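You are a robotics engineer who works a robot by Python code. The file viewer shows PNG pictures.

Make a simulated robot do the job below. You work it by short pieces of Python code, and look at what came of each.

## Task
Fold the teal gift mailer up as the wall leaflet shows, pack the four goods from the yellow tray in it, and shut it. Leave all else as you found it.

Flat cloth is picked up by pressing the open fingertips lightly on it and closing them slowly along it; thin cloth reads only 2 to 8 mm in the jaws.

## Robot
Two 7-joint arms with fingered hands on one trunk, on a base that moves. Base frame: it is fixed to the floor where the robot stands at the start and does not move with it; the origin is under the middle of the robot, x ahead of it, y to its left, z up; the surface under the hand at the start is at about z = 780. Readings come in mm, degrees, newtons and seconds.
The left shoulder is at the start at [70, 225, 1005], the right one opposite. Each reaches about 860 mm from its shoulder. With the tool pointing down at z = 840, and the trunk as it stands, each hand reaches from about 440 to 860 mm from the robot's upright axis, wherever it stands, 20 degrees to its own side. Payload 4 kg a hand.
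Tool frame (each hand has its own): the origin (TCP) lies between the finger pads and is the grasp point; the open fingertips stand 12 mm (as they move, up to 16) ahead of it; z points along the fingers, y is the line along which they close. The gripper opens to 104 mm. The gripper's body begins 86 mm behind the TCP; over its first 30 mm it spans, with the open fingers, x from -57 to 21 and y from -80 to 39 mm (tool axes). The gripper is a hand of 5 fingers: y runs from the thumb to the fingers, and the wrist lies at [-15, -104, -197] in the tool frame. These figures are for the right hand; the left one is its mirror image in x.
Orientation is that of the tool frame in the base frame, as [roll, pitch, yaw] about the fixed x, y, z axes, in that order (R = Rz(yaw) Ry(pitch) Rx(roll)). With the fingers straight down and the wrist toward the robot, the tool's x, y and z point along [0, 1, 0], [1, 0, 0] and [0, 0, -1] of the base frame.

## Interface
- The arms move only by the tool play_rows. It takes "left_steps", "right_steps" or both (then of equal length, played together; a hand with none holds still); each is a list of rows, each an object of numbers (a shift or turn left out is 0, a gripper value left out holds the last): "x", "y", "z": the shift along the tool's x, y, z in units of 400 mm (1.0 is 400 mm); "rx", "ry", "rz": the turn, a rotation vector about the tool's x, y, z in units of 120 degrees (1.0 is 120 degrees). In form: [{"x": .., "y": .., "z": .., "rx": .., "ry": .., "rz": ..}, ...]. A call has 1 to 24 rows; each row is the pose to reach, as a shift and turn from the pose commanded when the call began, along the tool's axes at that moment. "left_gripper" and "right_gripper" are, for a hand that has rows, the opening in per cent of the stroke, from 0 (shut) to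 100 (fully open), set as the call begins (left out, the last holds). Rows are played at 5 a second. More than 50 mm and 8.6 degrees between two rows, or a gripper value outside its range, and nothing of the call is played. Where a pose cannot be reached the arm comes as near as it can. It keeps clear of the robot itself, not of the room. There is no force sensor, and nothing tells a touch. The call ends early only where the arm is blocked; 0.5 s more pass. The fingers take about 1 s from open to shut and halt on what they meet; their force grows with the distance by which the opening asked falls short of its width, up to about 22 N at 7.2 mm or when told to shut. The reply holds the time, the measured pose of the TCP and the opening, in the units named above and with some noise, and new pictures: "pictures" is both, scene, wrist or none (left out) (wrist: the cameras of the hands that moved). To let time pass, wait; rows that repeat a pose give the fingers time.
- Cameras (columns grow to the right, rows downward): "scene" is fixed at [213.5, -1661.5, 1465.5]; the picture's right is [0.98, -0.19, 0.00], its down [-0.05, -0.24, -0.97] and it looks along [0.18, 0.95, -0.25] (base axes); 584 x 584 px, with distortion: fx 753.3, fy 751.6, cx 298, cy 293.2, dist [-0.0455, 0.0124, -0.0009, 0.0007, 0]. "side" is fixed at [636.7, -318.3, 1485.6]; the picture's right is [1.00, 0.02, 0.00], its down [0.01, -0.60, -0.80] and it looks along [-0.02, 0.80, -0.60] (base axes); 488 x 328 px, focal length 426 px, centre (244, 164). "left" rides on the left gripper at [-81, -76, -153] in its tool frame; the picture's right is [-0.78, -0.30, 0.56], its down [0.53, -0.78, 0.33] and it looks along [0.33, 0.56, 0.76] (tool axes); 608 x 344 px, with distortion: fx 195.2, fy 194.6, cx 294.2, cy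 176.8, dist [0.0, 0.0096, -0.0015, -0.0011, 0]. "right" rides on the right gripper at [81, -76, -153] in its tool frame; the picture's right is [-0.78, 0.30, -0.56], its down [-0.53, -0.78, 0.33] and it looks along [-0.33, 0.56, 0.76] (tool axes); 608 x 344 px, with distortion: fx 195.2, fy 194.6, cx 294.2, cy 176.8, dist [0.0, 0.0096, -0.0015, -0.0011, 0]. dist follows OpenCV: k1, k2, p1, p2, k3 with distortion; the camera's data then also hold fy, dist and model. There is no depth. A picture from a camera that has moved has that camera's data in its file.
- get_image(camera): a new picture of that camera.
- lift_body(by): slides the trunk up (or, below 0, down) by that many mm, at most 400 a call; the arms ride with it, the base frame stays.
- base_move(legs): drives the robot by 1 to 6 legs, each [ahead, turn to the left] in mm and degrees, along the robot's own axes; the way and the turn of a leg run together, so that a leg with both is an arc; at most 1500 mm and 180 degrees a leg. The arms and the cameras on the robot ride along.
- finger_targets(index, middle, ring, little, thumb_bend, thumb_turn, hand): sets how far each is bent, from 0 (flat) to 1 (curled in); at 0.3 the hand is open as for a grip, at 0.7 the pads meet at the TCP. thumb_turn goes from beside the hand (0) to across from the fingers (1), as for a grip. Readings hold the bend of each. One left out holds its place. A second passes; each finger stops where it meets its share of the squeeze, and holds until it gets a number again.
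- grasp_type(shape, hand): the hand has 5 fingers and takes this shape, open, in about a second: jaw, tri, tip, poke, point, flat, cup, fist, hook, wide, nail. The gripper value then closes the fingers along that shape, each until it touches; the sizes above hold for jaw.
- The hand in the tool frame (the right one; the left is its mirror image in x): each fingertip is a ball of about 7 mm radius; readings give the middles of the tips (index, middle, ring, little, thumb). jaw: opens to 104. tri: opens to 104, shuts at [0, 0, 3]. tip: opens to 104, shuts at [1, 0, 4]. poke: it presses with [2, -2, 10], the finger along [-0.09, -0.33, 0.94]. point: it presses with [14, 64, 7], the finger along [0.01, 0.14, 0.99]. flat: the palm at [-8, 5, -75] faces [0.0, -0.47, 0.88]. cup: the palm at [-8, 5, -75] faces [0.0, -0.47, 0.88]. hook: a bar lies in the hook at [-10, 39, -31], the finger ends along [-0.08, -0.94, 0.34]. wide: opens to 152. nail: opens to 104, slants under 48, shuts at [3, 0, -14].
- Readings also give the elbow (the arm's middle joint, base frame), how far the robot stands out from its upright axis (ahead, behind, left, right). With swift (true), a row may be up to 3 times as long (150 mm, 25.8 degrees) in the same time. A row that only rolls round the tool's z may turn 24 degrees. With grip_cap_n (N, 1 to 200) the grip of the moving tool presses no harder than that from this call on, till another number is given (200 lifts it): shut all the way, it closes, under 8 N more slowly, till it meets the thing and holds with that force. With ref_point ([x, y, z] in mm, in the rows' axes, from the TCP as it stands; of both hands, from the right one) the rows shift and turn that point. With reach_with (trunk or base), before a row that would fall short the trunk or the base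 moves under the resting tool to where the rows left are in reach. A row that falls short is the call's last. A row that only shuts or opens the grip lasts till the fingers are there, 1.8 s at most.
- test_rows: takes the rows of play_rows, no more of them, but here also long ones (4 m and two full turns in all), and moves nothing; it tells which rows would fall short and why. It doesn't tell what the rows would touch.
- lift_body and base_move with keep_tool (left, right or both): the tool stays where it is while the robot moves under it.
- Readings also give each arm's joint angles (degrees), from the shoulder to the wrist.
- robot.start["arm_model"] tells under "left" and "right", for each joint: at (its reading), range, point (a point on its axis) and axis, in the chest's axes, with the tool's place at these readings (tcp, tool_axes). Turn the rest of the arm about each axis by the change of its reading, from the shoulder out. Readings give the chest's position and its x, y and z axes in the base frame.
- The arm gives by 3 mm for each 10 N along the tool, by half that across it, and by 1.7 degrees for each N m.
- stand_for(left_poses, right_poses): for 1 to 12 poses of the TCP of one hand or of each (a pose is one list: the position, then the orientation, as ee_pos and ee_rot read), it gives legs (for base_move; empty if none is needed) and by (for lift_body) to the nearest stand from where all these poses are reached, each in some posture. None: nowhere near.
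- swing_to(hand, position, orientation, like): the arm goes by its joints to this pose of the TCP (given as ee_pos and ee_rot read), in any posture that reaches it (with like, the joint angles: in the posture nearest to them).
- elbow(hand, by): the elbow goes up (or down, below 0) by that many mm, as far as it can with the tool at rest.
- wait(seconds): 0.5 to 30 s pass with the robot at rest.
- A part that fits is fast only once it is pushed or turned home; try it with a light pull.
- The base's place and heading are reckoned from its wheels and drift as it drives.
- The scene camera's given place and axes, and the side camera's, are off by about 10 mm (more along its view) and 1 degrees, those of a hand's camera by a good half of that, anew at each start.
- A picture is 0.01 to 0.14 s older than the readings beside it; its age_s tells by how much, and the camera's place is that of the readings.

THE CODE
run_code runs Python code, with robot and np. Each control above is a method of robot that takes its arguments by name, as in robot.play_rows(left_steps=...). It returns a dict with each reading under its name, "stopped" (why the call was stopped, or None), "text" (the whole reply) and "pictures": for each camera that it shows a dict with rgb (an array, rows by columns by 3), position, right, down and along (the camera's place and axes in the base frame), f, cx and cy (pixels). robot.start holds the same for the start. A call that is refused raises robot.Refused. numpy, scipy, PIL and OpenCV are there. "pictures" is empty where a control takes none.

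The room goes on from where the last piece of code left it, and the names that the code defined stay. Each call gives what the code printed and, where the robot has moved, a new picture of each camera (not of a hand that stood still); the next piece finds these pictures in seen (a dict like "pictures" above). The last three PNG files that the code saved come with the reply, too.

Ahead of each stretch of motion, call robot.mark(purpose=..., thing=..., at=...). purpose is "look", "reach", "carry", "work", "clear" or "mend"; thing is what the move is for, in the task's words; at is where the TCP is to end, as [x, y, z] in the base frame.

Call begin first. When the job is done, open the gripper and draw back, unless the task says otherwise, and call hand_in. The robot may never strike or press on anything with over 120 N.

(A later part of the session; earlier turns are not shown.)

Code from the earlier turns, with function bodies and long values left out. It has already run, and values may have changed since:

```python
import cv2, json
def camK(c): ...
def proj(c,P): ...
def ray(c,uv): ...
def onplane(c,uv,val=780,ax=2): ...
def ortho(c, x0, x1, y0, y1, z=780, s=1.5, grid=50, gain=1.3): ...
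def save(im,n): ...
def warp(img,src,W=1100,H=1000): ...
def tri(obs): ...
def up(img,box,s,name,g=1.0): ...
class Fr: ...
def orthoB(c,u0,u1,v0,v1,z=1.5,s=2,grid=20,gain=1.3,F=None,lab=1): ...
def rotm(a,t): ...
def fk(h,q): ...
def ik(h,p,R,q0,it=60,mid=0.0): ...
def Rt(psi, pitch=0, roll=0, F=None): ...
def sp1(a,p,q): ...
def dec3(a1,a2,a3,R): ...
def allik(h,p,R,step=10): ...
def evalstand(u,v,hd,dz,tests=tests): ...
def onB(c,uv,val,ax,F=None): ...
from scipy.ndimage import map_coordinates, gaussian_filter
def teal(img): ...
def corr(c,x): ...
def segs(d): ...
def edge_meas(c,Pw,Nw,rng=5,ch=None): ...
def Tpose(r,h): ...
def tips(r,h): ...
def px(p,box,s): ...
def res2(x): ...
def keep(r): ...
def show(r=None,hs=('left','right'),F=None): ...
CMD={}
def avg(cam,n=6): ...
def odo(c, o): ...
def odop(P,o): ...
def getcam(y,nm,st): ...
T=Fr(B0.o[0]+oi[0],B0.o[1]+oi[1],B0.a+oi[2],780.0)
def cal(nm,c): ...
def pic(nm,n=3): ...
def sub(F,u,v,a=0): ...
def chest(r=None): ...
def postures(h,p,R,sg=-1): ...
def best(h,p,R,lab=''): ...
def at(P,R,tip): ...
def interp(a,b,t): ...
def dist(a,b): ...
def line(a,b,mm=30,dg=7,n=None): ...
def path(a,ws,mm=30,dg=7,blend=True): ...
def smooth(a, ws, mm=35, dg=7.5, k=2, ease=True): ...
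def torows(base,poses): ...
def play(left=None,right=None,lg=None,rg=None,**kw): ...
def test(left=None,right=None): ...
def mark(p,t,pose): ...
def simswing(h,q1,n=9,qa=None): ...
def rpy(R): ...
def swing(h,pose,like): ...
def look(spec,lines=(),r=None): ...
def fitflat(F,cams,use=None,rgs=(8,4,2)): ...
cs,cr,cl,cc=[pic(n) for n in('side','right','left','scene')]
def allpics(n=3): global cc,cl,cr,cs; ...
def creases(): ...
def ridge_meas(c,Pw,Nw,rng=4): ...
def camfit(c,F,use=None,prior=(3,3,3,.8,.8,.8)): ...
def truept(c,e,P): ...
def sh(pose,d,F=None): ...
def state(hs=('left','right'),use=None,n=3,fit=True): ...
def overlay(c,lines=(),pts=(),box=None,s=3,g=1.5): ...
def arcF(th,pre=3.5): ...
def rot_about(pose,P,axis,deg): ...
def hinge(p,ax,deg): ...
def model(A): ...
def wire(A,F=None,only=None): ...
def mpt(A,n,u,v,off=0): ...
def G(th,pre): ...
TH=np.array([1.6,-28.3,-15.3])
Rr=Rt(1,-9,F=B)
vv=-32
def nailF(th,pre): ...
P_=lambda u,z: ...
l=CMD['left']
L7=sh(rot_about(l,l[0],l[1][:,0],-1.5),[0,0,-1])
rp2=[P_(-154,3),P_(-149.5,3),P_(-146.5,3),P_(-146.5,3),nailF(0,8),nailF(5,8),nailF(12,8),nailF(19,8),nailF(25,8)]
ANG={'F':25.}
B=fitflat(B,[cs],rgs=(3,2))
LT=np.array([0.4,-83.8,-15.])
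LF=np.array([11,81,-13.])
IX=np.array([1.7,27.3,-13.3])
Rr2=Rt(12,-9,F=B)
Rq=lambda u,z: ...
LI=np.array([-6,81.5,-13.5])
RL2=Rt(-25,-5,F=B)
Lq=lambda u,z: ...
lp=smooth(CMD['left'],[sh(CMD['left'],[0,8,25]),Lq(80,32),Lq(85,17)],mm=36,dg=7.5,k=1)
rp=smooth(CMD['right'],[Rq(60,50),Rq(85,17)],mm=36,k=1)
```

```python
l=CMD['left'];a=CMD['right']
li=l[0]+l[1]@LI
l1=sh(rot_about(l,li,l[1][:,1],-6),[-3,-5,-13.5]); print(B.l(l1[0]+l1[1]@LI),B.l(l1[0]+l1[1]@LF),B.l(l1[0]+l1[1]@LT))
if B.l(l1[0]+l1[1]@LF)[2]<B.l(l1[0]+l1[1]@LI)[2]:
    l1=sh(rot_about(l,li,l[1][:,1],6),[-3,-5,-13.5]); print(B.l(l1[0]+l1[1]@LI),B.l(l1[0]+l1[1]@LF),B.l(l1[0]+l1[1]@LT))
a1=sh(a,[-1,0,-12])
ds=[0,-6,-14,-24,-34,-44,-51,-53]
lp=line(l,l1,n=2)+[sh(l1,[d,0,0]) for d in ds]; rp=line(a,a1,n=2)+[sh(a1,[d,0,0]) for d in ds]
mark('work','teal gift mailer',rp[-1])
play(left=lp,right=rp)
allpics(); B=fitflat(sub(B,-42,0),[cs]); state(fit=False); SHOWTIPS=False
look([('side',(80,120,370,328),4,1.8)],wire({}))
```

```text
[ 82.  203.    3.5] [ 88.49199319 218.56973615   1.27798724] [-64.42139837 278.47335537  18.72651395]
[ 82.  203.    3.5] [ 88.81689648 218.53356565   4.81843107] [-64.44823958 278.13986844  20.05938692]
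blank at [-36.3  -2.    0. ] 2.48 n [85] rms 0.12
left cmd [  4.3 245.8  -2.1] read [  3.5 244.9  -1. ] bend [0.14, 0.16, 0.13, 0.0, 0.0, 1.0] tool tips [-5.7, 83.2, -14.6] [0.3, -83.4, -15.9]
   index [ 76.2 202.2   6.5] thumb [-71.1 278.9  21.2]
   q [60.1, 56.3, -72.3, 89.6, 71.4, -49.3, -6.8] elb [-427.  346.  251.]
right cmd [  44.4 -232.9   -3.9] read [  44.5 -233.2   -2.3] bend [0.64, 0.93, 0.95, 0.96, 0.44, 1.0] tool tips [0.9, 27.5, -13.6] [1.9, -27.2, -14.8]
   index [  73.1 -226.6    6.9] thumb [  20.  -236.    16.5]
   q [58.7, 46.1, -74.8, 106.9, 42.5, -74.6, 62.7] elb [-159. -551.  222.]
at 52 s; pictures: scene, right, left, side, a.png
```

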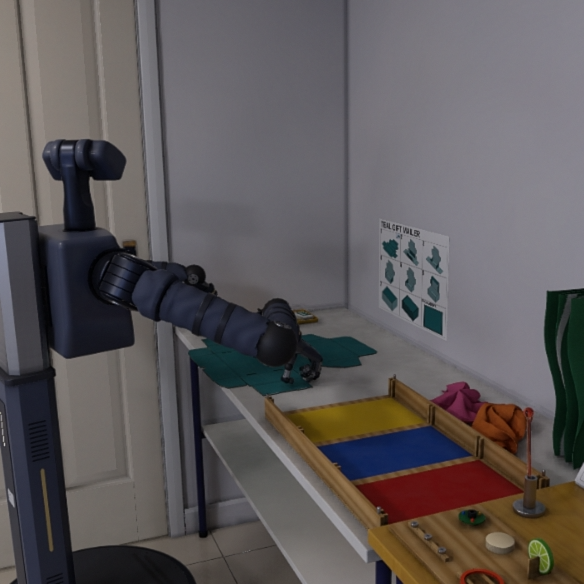

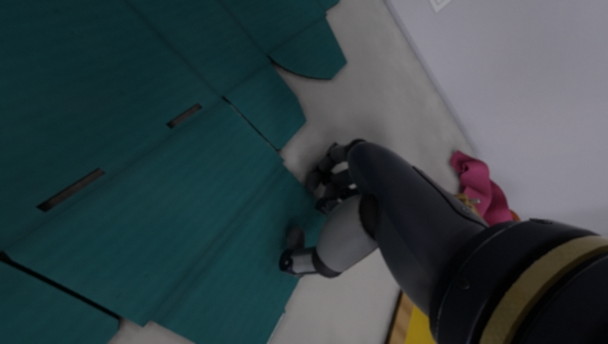

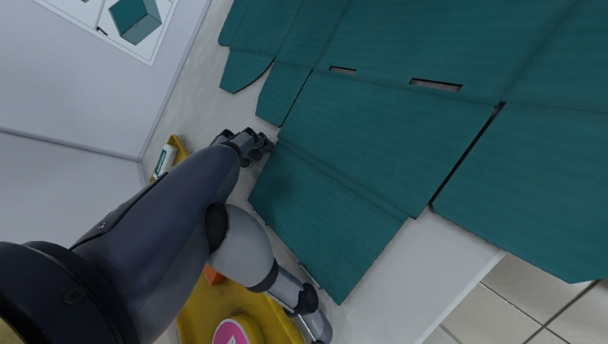

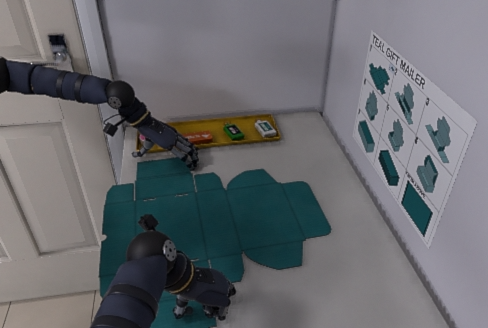

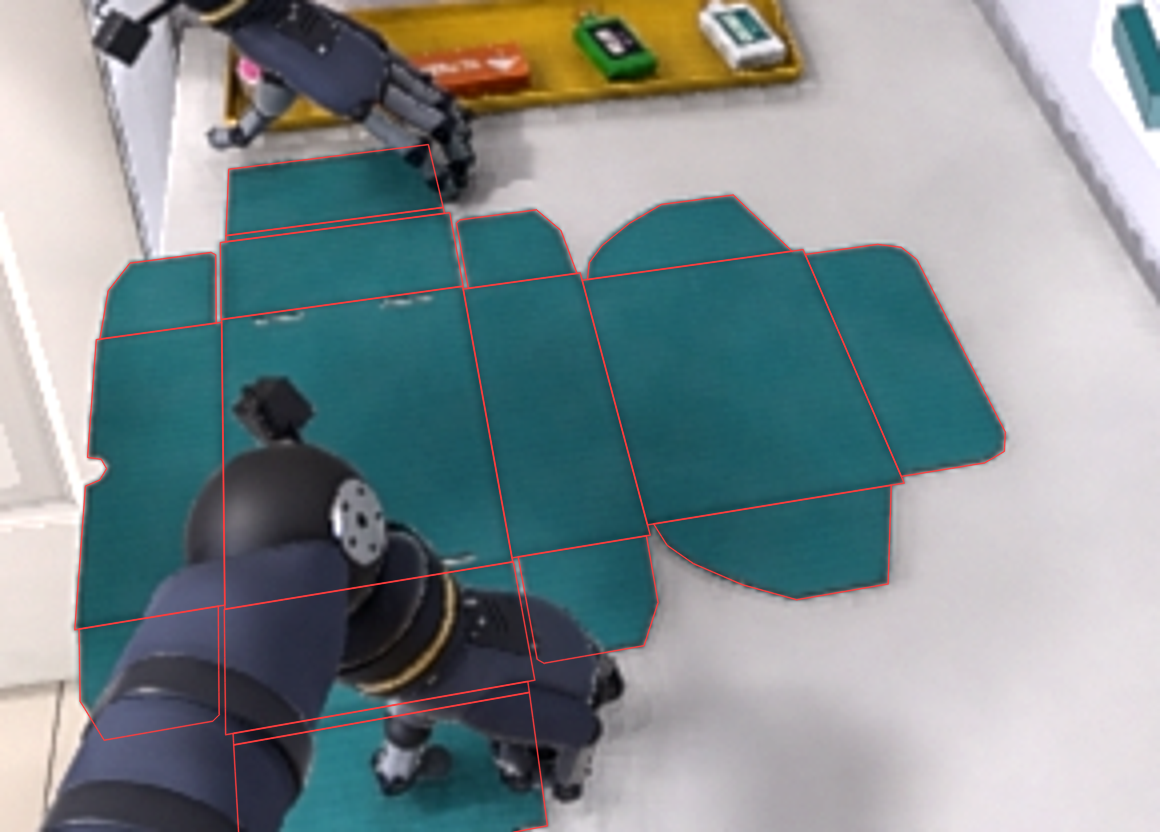

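```python
TH=np.array([1.8,-27.5,-15.]); Rr=Rt(18,25,F=B); vv=-55
P_=lambda u,z: at(B.w([u,vv,z]),Rr,TH)
RL=Rt(-77,0,F=B); LH=(B.w([12,65,-9.5]),RL)
l=CMD['left'];a=CMD['right']
lp=smooth(l,[sh(l,[6,-4,28]),sh(LH,[0,8,32]),sh(LH,[0,0,10])],mm=32,k=1)+[sh(LH,[0,0,3]),LH]
rp=smooth(a,[sh(a,[5,3,35]),at(B.w([-120,-90,60]),Rt(18,20,F=B),TH),P_(-168,25),P_(-167,-11)],mm=36,k=1)+[P_(-156,-11),P_(-143,-10.5),P_(-139,-10)]
print(len(lp),len(rp)); test(left=lp,right=rp)
```

```text
11 14
every row is in reach
left fingertips at the last pose, as now bent (base frame): [[471.0, 364.0, 784.0], [487.0, 371.0, 783.0], [502.0, 378.0, 787.0], [515.0, 392.0, 808.0], [402.0, 515.0, 786.0]]
right fingertips at the last pose, as now bent (base frame): [[364.0, 314.0, 792.0], [333.0, 284.0, 809.0], [336.0, 267.0, 815.0], [339.0, 256.0, 820.0], [321.0, 289.0, 770.0]]
at 52 s; pictures: scene, side
```

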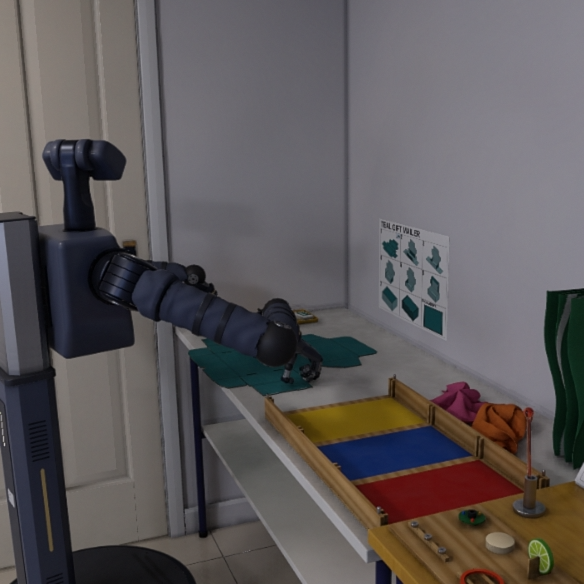

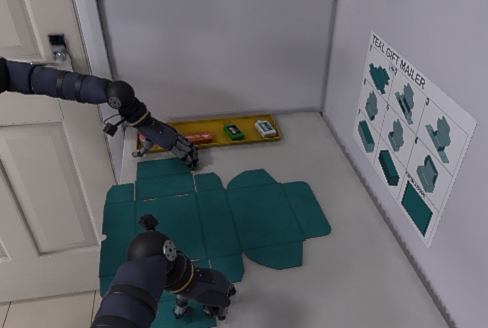

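```python
rp=rp[:-3]+[P_(-156,-10),P_(-143,-9.5),P_(-139,-9)]
mark('reach','front wall of the mailer',rp[-1])
play(left=lp,right=rp)
state(fit=False); show(); SHOWTIPS=True
look([('right',(100,100,420,320),4,2.4),('left',(300,0,608,200),4,2)],wire({},only=['F','floor']))
```

```text
left cmd [12.  65.  -9.5] read [13.9 63.4 -4.6] bend [0.15, 0.15, 0.13, 0.0, 0.0, 1.0] tool tips [-6.8, 81.7, -16.2] [0.1, -83.4, -15.2]
   index [ 25.4 -17.6  12.8] thumb [ -4.8 144.9   9.3]
   q [61.5, 35.0, -70.7, 76.5, 98.8, -64.0, -59.2] elb [-332.  280.  219.]
right cmd [-108.7  -47.1  -11. ] read [-108.8  -46.5   -9.9] bend [0.64, 0.93, 0.95, 0.96, 0.44, 1.0] tool tips [1.1, 26.7, -12.9] [1.9, -27.2, -14.8]
   index [-91.3 -39.6  13.1] thumb [-138.8  -54.1   -8. ]
   q [48.3, 17.5, -99.5, 118.9, -17.1, -98.1, 92.4] elb [-168. -407.  131.]
t 56.3 stopped None
left tcp [13.9 63.4 -4.6] lag [ 1.9 -1.6  4.9] rot [-0.8 -0.6 -0.1] grip 151.8 bend [0.15, 0.15, 0.13, 0.0, 0.0, 1.0] 
   tips [[25.4, -17.6, 12.8], [43.3, -15.2, 10.7], [59.1, -11.7, 14.5], [75.2, -1.4, 34.6], [-4.8, 144.9, 9.3]] 
   q [61.5, 35.0, -70.7, 76.5, 98.8, -64.0, -59.2] elb [-283.  294.  219.]
right tcp [-108.8  -46.5   -9.9] lag [-0.   0.6  1.1] rot [-0.1 -0.1 -0.2] grip 38.6 bend [0.64, 0.93, 0.95, 0.96, 0.44, 1.0] 
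   tips [[-91.3, -39.6, 13.1], [-128.6, -62.2, 30.6], [-129.0, -79.6, 36.6], [-128.7, -91.0, 42.1], [-138.8, -54.1, -8.0]] 
   q [48.3, 17.5, -99.5, 118.9, -17.1, -98.1, 92.4] elb [-149. -399.  131.]
at 56 s; pictures: scene, right, left, side, a.png, b.png
```

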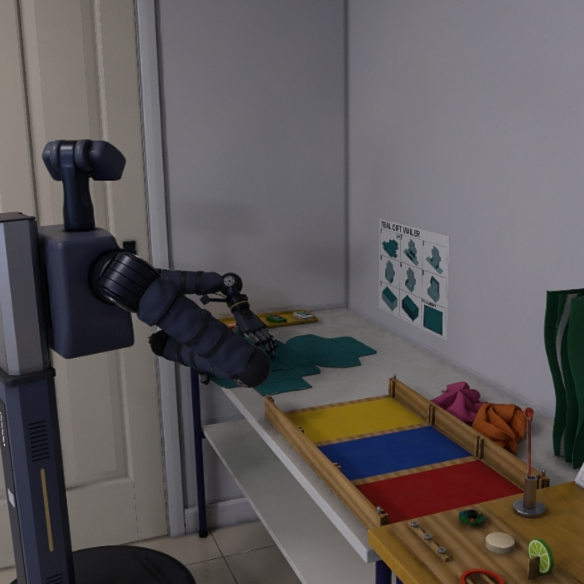

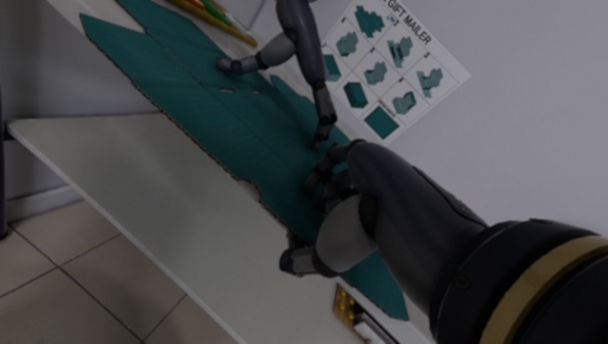

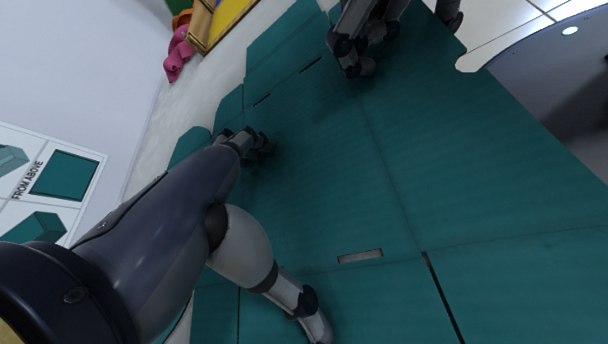

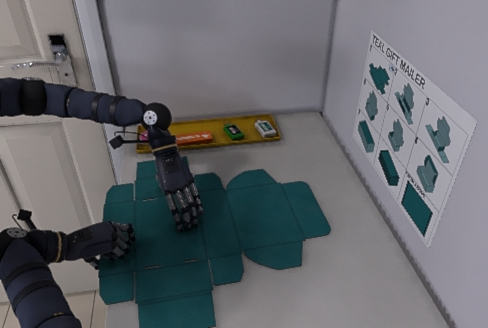

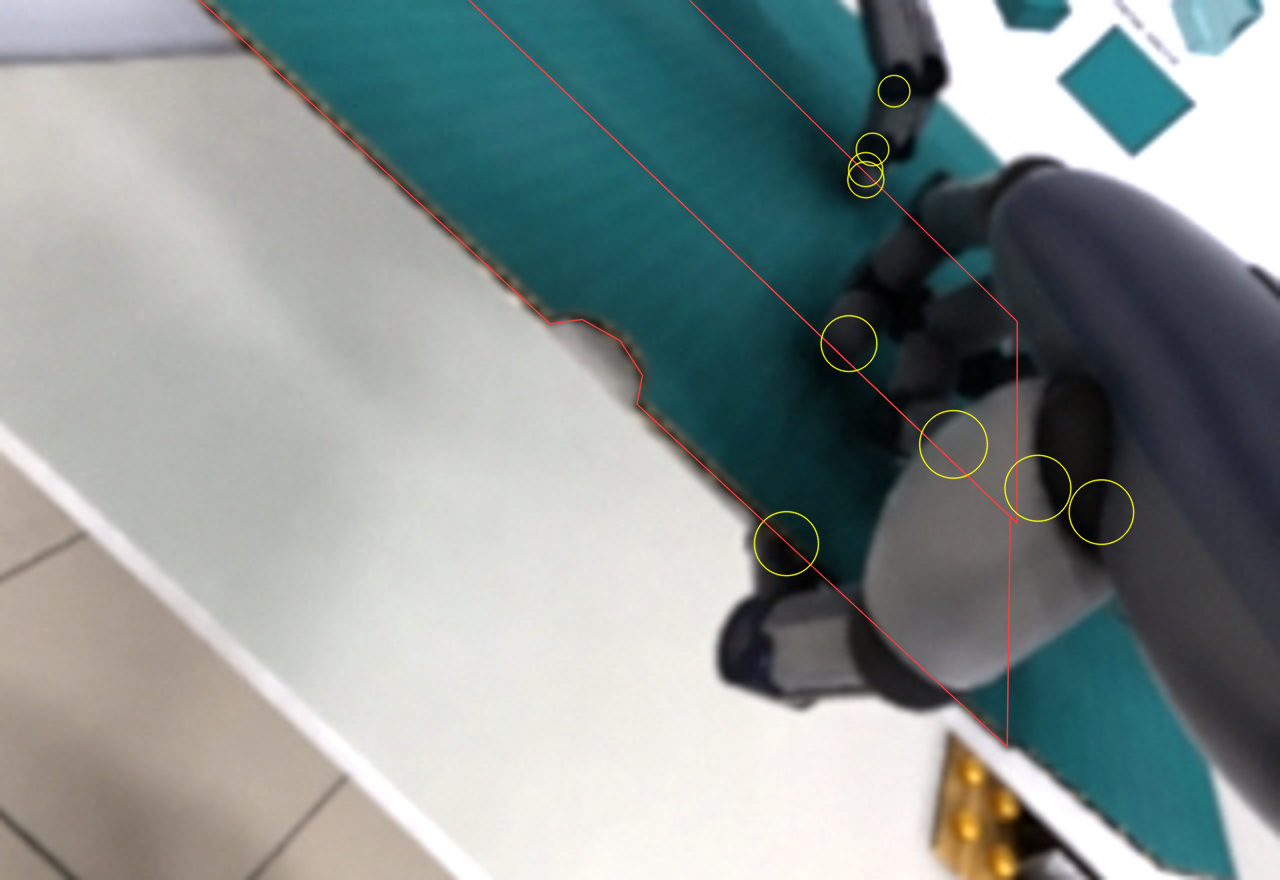

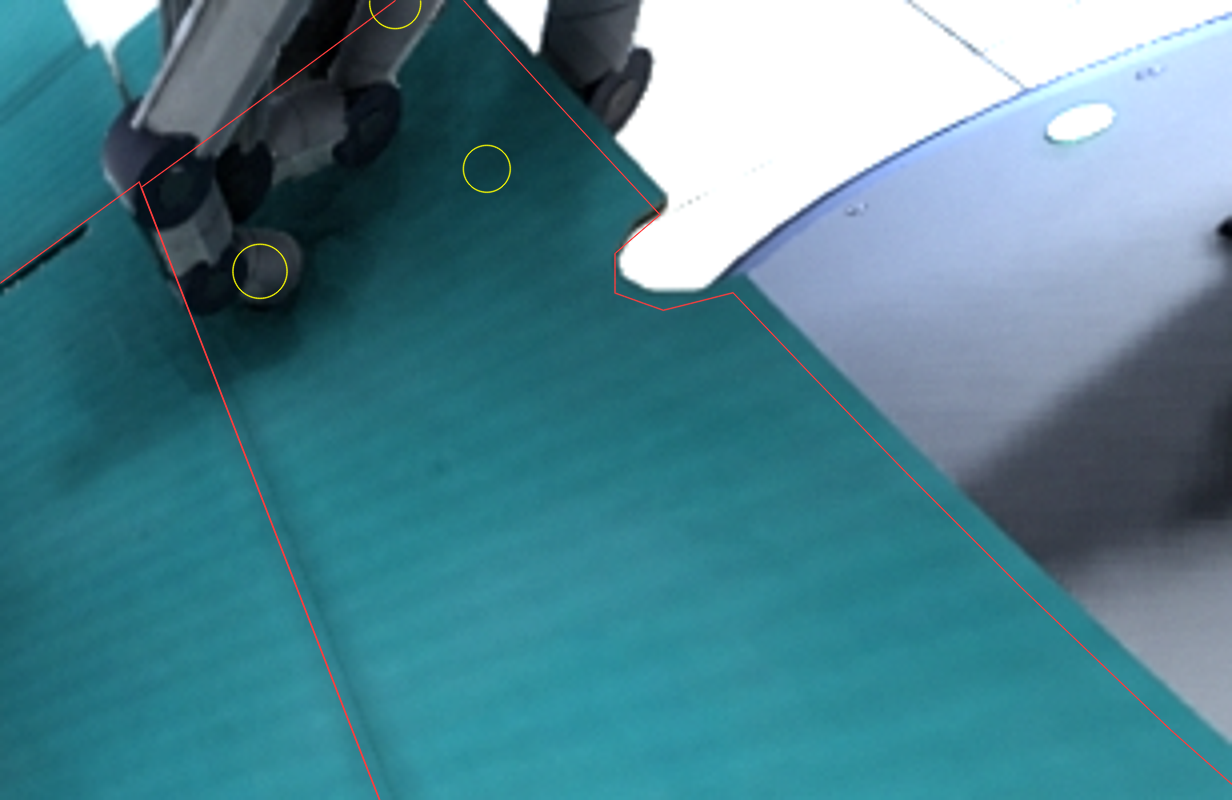

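```python
def pushF(th,r_=63,off=8.3):
    t=np.radians(th); return P_(-74.7-r_*np.cos(t)-off*np.sin(t),1+r_*np.sin(t)-off*np.cos(t))
rows=[pushF(t) for t in(6,18,33,48,63,78,93,106,116,120)]
mark('work','front wall of the mailer',rows[-1])
play(right=rows)
state(fit=False); show(hs=['right']); SHOWTIPS=False
ANG={'F':120.}
look([('right',(0,0,420,340),3,2.2),('left',(200,0,608,344),3,2),('side',(80,150,260,328),6,1.8)],wire(ANG,only=['F','efl','efr','floor']))
```

```text
left cmd [12.  65.  -9.5] read [13.3 63.  -4.2] bend [0.15, 0.15, 0.13, 0.0, 0.0, 1.0] tool tips [-6.8, 81.7, -16.2] [1.1, -82.5, -14.6]
   index [ 25.  -18.   12.7] thumb [ -4.4 143.7   9.7]
   q [61.6, 34.8, -70.9, 76.3, 98.6, -63.9, -59.0] elb [-331.  279.  217.]
right cmd [-20.1 -47.1  57.7] read [-20.7 -47.4  59.1] bend [0.64, 0.93, 0.95, 0.96, 0.46, 1.0] tool tips [1.1, 26.7, -12.9] [3.8, -26.1, -15.9]
   index [ -3.3 -40.6  82.1] thumb [-50.8 -53.2  62.4]
   q [58.0, 22.1, -88.3, 118.0, -3.1, -90.4, 85.2] elb [-135. -425.  181.]
t 58.8 stopped None
right tcp [-20.7 -47.4  59.1] lag [-0.6 -0.4  1.4] rot [ 0.1 -0.2 -0.1] grip 41.0 bend [0.64, 0.93, 0.95, 0.96, 0.46, 1.0] 
   tips [[-3.3, -40.6, 82.1], [-40.6, -63.3, 99.5], [-40.9, -80.6, 105.5], [-40.6, -92.1, 111.0], [-50.8, -53.2, 62.4]] 
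   q [58.0, 22.1, -88.3, 118.0, -3.1, -90.4, 85.2] elb [-117. -418.  181.]
at 59 s; pictures: scene, right, side, a.png, b.png, c.png
```

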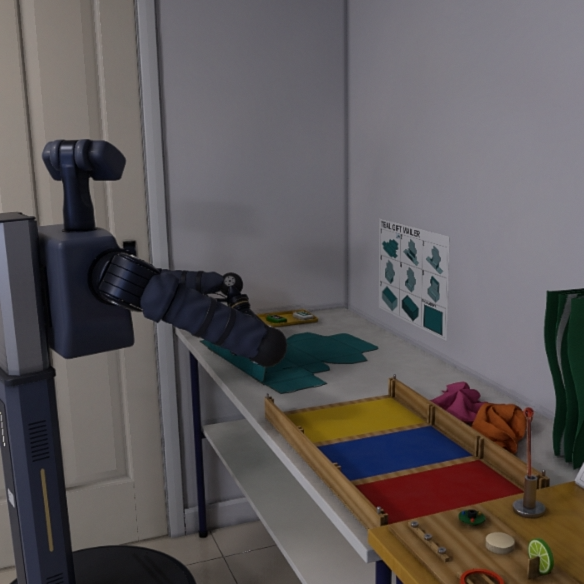

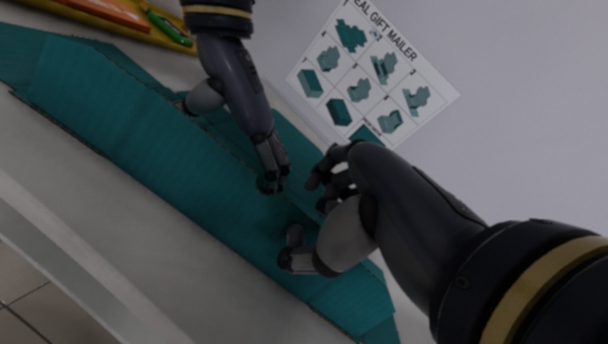

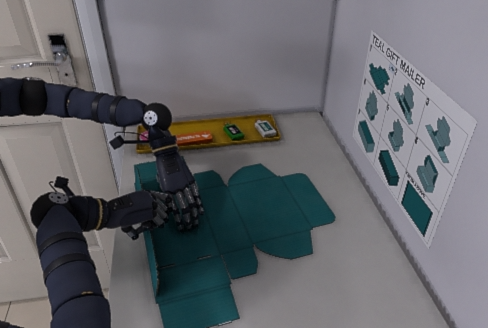

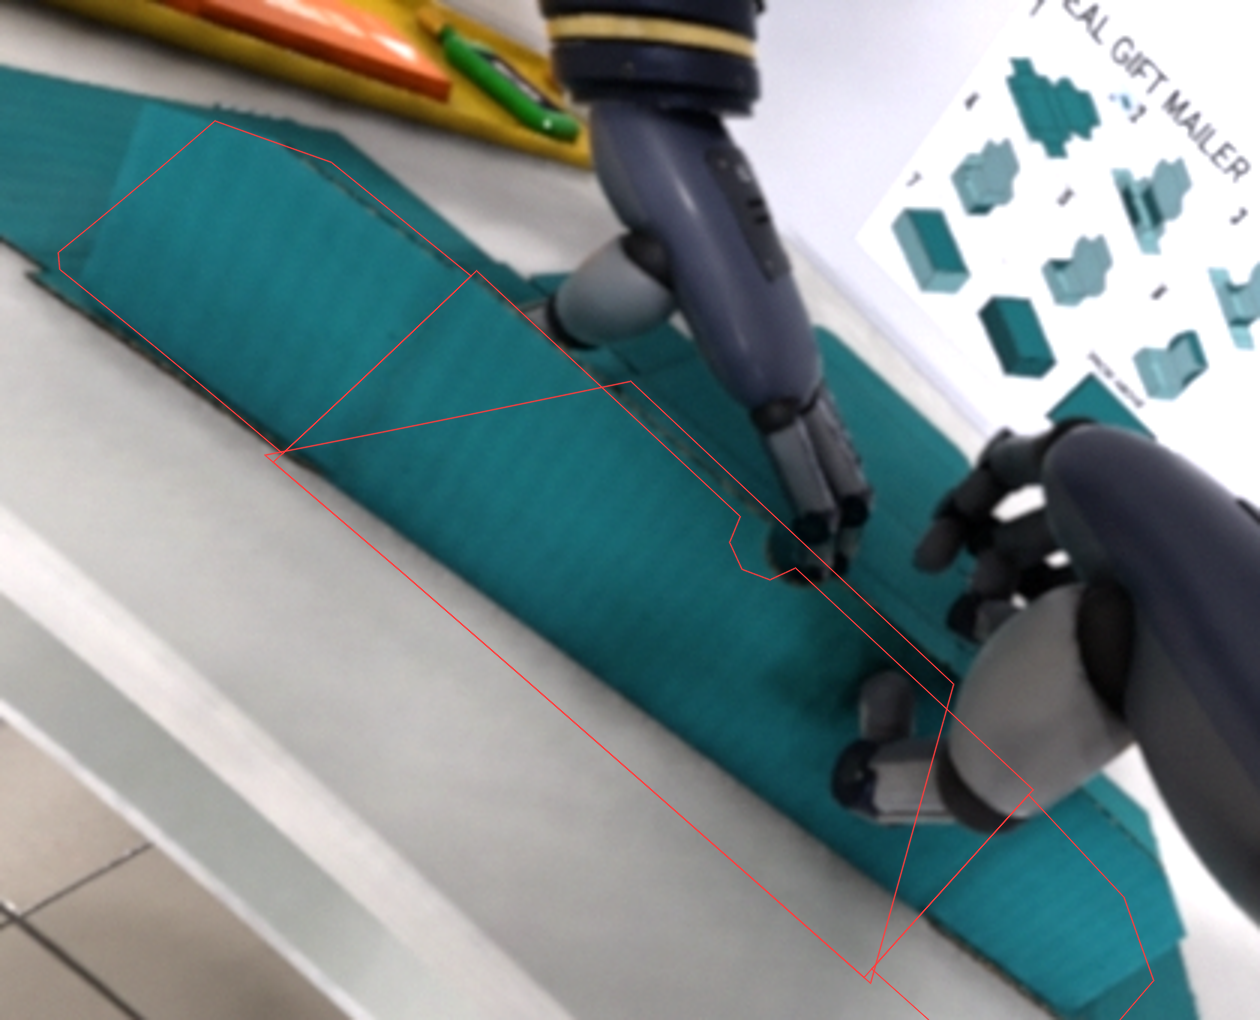

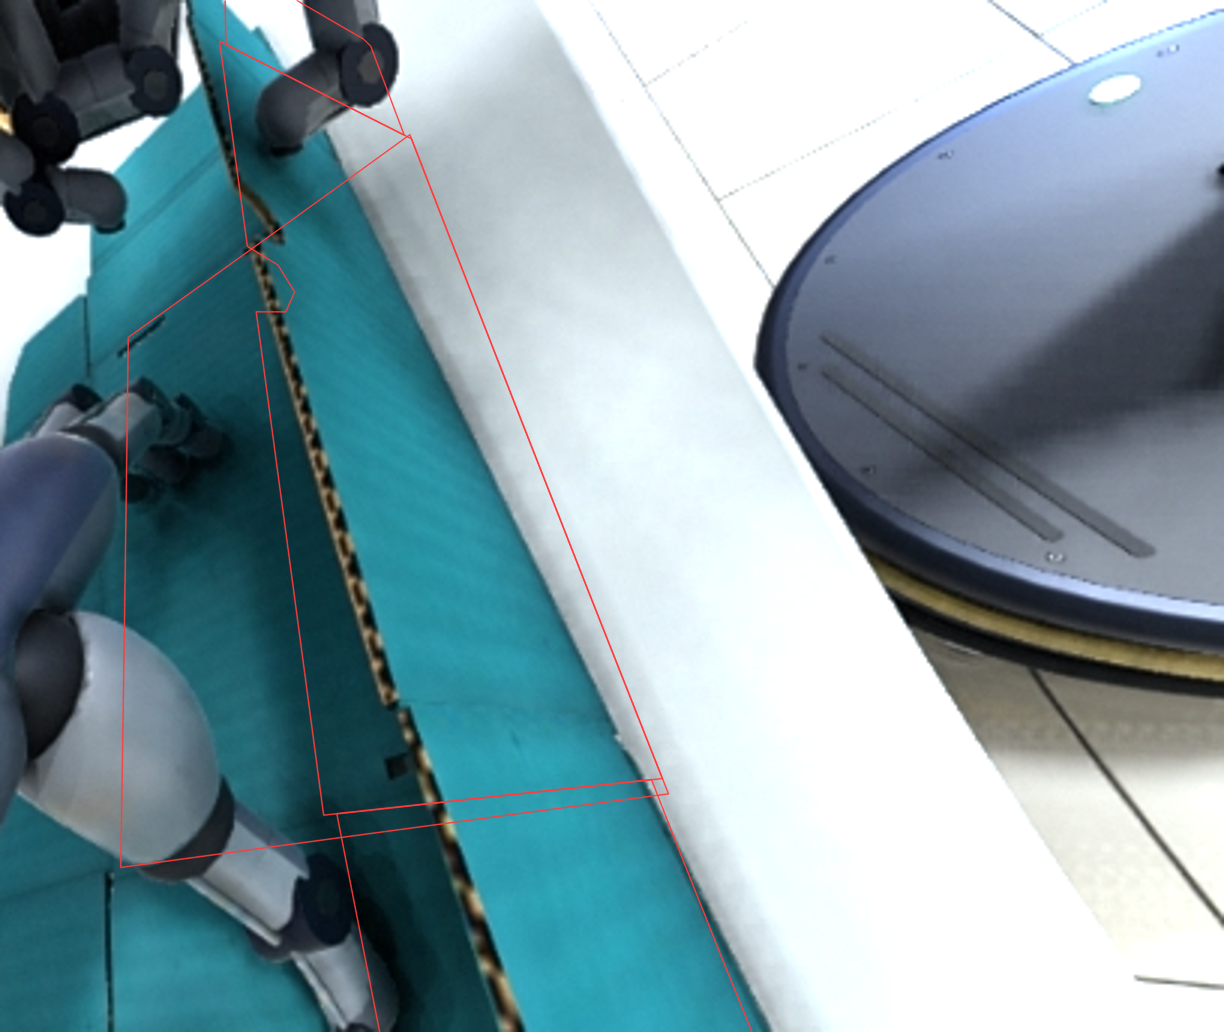

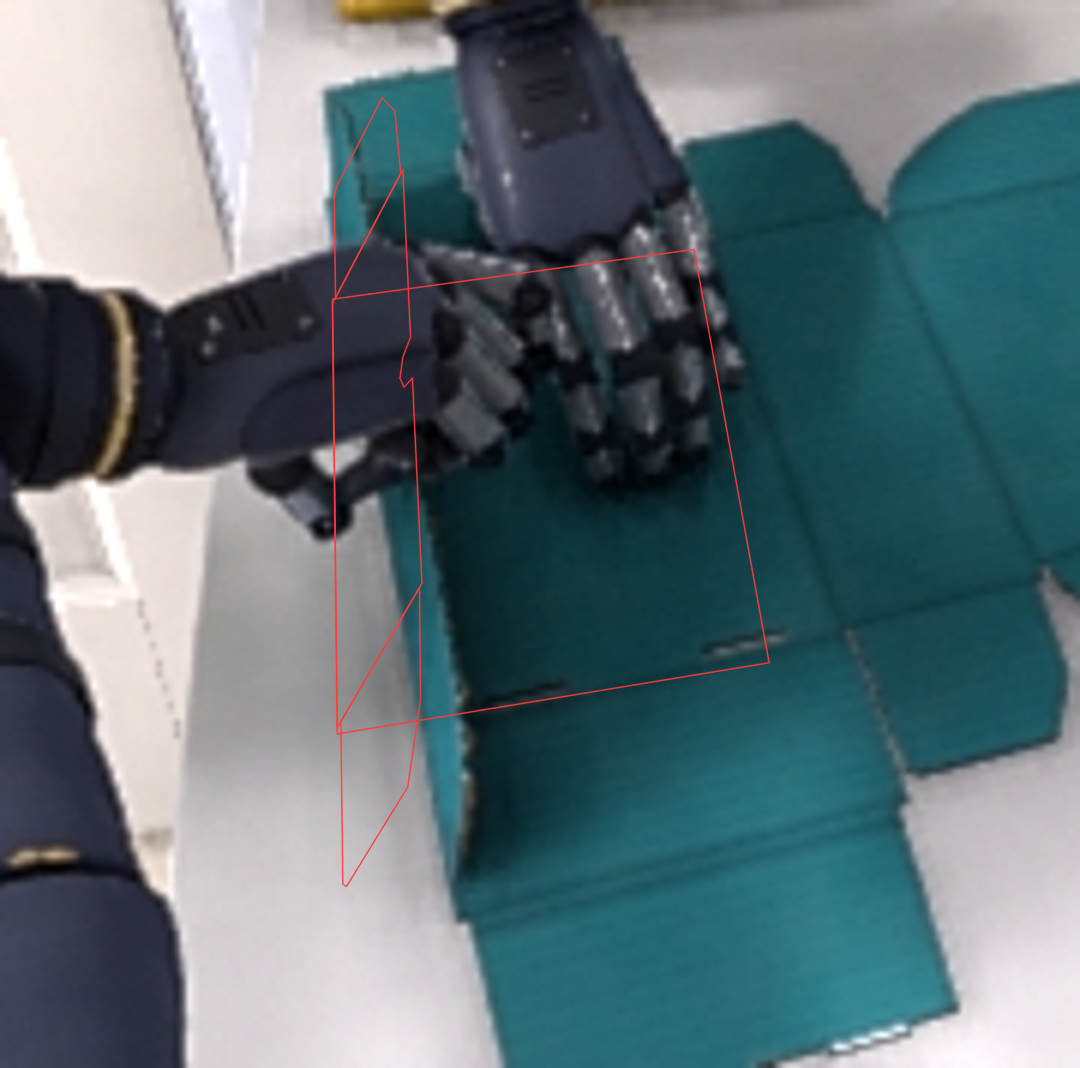

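```python
B=fitflat(sub(T,-20,4,8),[cs],use=lambda P:P[:,0]>-75,rgs=(10,5,2))
def gradmag(c):
    if 'gm' not in c:
        f=np.log(c['rgb'].astype(float)+12); f=np.stack([gaussian_filter(f[...,k],.7) for k in range(3)],-1)
        c['gm']=(np.gradient(f,axis=1),np.gradient(f,axis=0)); g=c['rgb'].astype(float); c['tl']=cv2.dilate((teal(c['rgb'])/(g[...,1:].mean(2)+5)>.4).astype(np.uint8),np.ones((7,7)))
    return c['gm']
def score(A,panels,cams,F=None):
    F=F or B; Mo=model(A); tot=0
    for c in cams:
        gx,gy=gradmag(c); H,W=gx.shape[:2]
        for n in panels:
            p=F.w(Mo[n][0])
            for i in range(len(p)-1):
                k=max(2,int(np.linalg.norm(p[i+1]-p[i])/4)); q=proj(c,np.linspace(p[i],p[i+1],k))
                if not np.isfinite(q).all(): continue
                t=q[-1]-q[0]; t/=np.linalg.norm(t)+1e-9
                ok=(q[:,0]>1)&(q[:,0]<W-2)&(q[:,1]>1)&(q[:,1]<H-2); q=q[ok].astype(np.float32)
                if not len(q): continue
                f=lambda I:cv2.remap(I.astype(np.float32) if I.dtype!=np.float32 else I,q[None,:,0],q[None,:,1],cv2.INTER_LINEAR)[0]
                if 'g32' not in c: c['g32']=(gx.astype(np.float32),gy.astype(np.float32),c['tl'].astype(np.float32))
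                a,b,tl=[f(I) for I in c['g32']]
                gn=np.linalg.norm(-a*t[1]+b*t[0],axis=1); gt=np.linalg.norm(a*t[0]+b*t[1],axis=1)
                tot+=(np.sqrt(np.maximum(gn-gt,0))*tl).sum()
    return tot
def scan(key,rng,panels,cams,A=None,step=1):
    A=dict(A or ANG); xs=np.arange(rng[0],rng[1]+.1,step); out=[]
    for c in cams:
        s=np.array([score({**A,key:x},panels,[c]) for x in xs]); out.append(s); 
    tot=np.sum(out,0); print(key,'per cam',[(float(xs[s.argmax()]),round(s.max()/max(np.median(s),1e-6),1)) for s in out],'joint',xs[tot.argmax()]); return float(xs[tot.argmax()])
ANG['F']=scan('F',(70,130),['F'],[cs,cr,cl])
for k in('efl','efr'): ANG[k]=scan(k,(-30,30),[k],[cs,cr,cl])
look([('right',(0,0,420,340),3,2.2),('left',(200,0,608,344),3,2),('side',(80,150,260,328),6,1.8)],wire(ANG,only=['F','efl','efr','floor']))
```

```text
blank at [-18.5  -3.5   0. ] 8.41 n [72] rms 0.1
F per cam [(91.0, np.float64(4.9)), (107.0, np.float64(2.8)), (101.0, np.float64(5.2))] joint 101.0
efl per cam [(-1.0, np.float64(5.1)), (0.0, np.float64(2.3)), (-4.0, np.float64(3.3))] joint -1.0
efr per cam [(0.0, np.float64(3.5)), (-3.0, np.float64(2.9)), (-2.0, np.float64(1.8))] joint -1.0
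at 59 s; pictures: a.png, b.png, c.png
```

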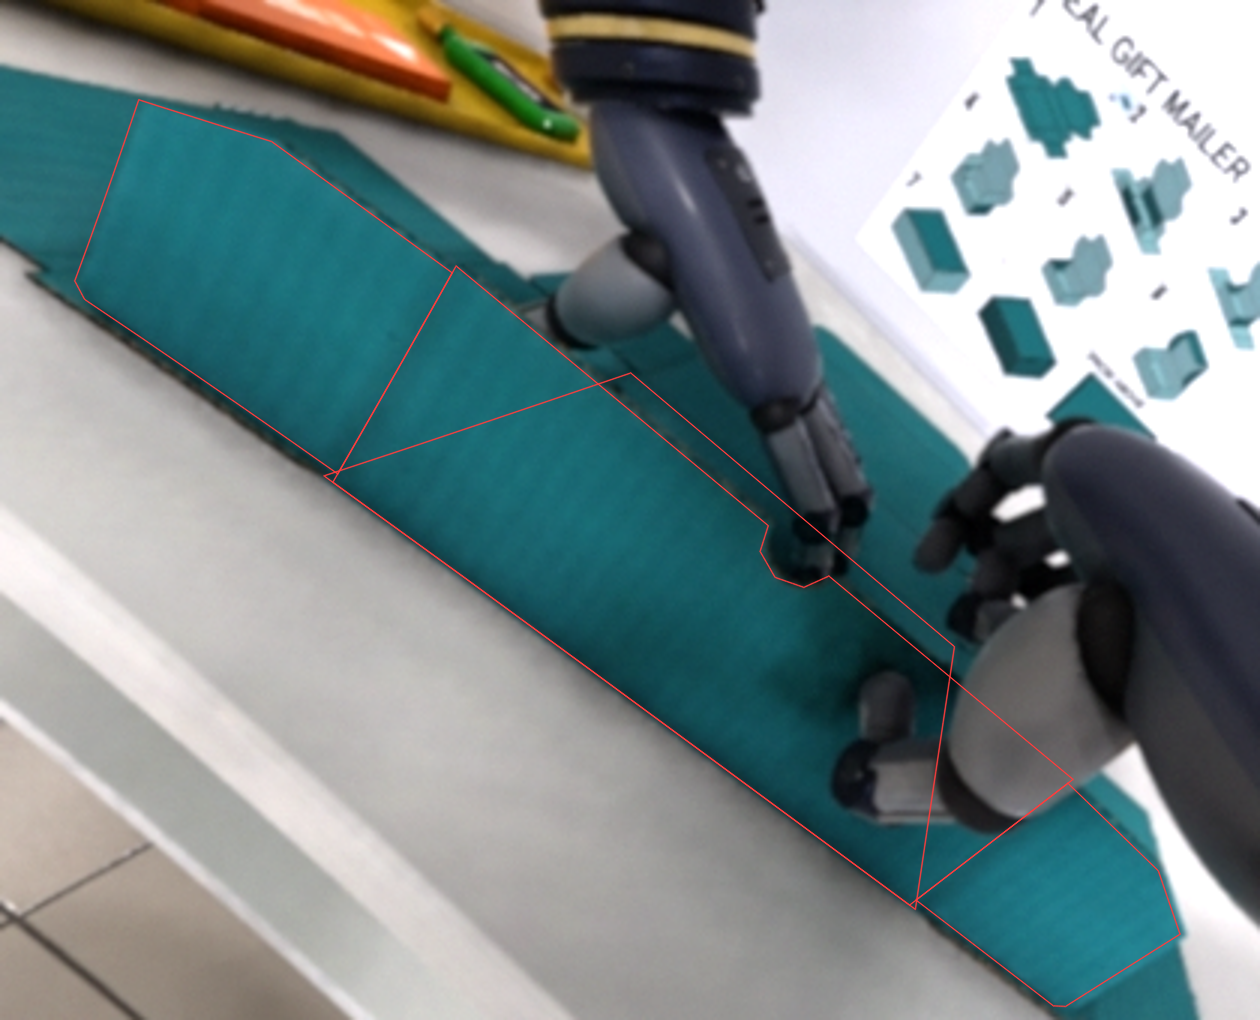

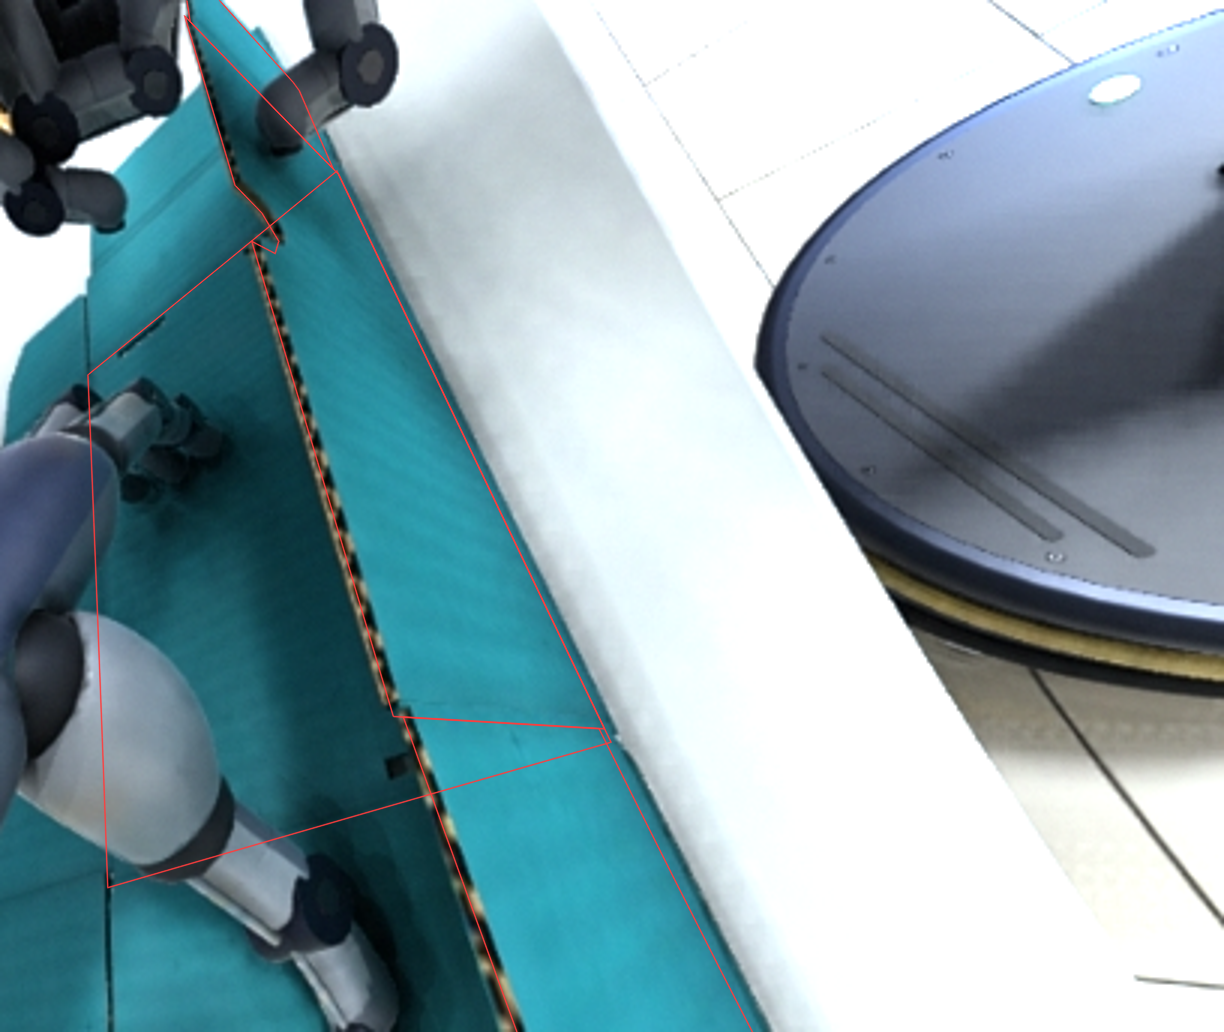

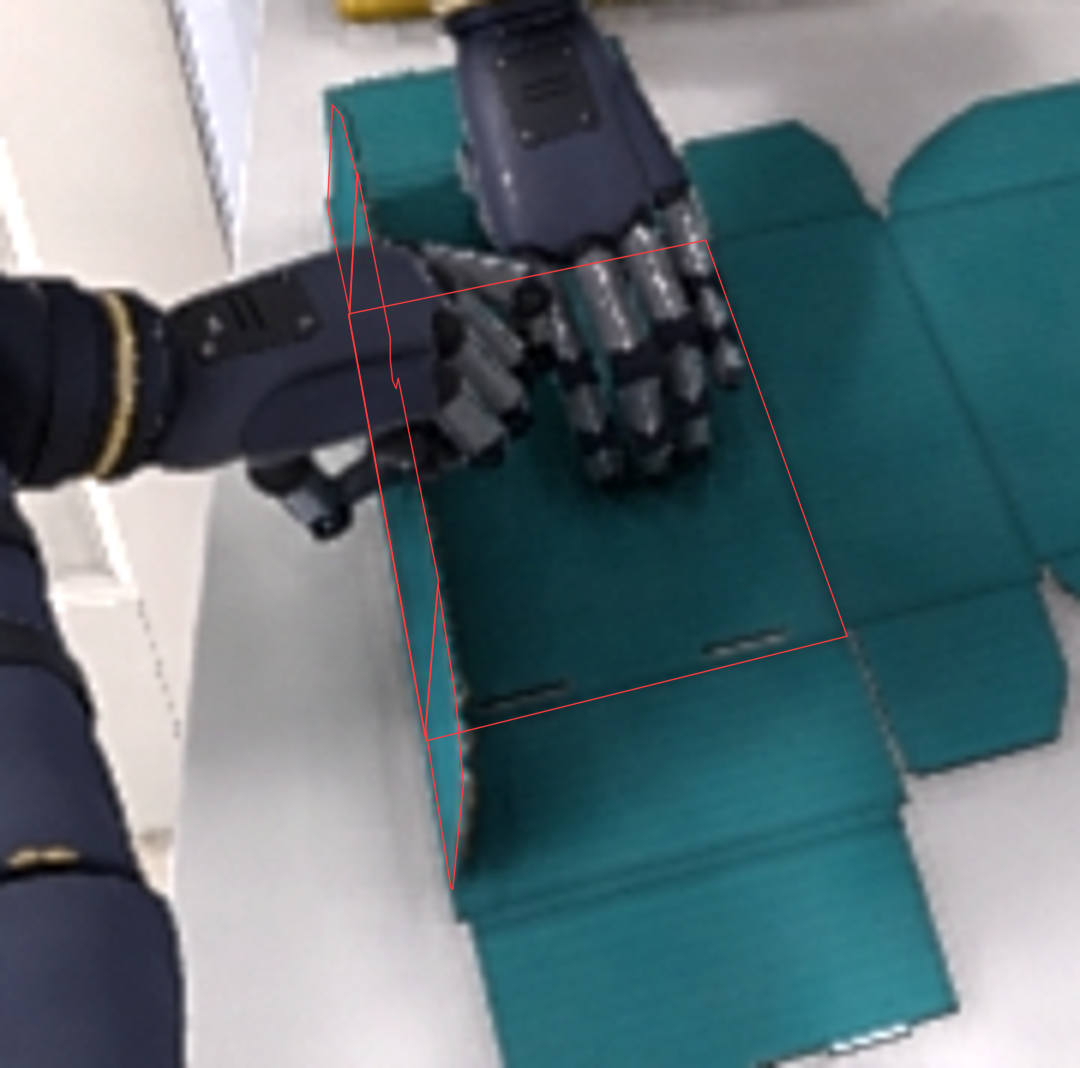

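```python
a=CMD['right']; rows=[sh(a,[-8,0,2]),sh(a,[-22,0,1]),sh(a,[-34,0,-3])]
mark('clear','front wall of the mailer',rows[-1])
play(right=rows)
state(fit=False)
B=fitflat(B,[cs],use=lambda P:P[:,0]>-75,rgs=(4,2))
ANG['F']=scan('F',(50,120),['F'],[cs,cr,cl])
look([('left',(200,0,608,344),3,2),('side',(80,150,260,328),6,1.8)],wire(ANG,only=['F','efl','efr','floor']))
```

```text
left cmd [ 1.3 67.4 -9.5] read [ 2.5 64.8 -4.1] bend [0.15, 0.16, 0.13, 0.0, 0.0, 1.0] tool tips [-6.8, 81.7, -16.2] [-0.4, -84.1, -15.5]
   index [  5.6 -16.9  13.2] thumb [ -8.3 148.5  10.2]
   q [61.6, 34.8, -70.8, 76.3, 98.8, -64.0, -59.3] elb [-331.  279.  217.]
right cmd [-76.2 -40.7  54.7] read [-76.3 -41.5  56.2] bend [0.64, 0.93, 0.95, 0.96, 0.43, 1.0] tool tips [1.1, 26.7, -12.9] [2.0, -28.2, -14.8]
   index [-58.3 -36.5  79.2] thumb [-107.8  -46.1   57.6]
   q [56.5, 20.9, -90.8, 122.0, -5.8, -95.9, 86.8] elb [-137. -420.  170.]
blank at [-18.5  -3.4   0. ] 8.4 n [72] rms 0.09
F per cam [(67.0, np.float64(2.2)), (50.0, np.float64(3.6)), (85.0, np.float64(4.9))] joint 68.0
at 60 s; pictures: scene, right, side, a.png, b.png
```

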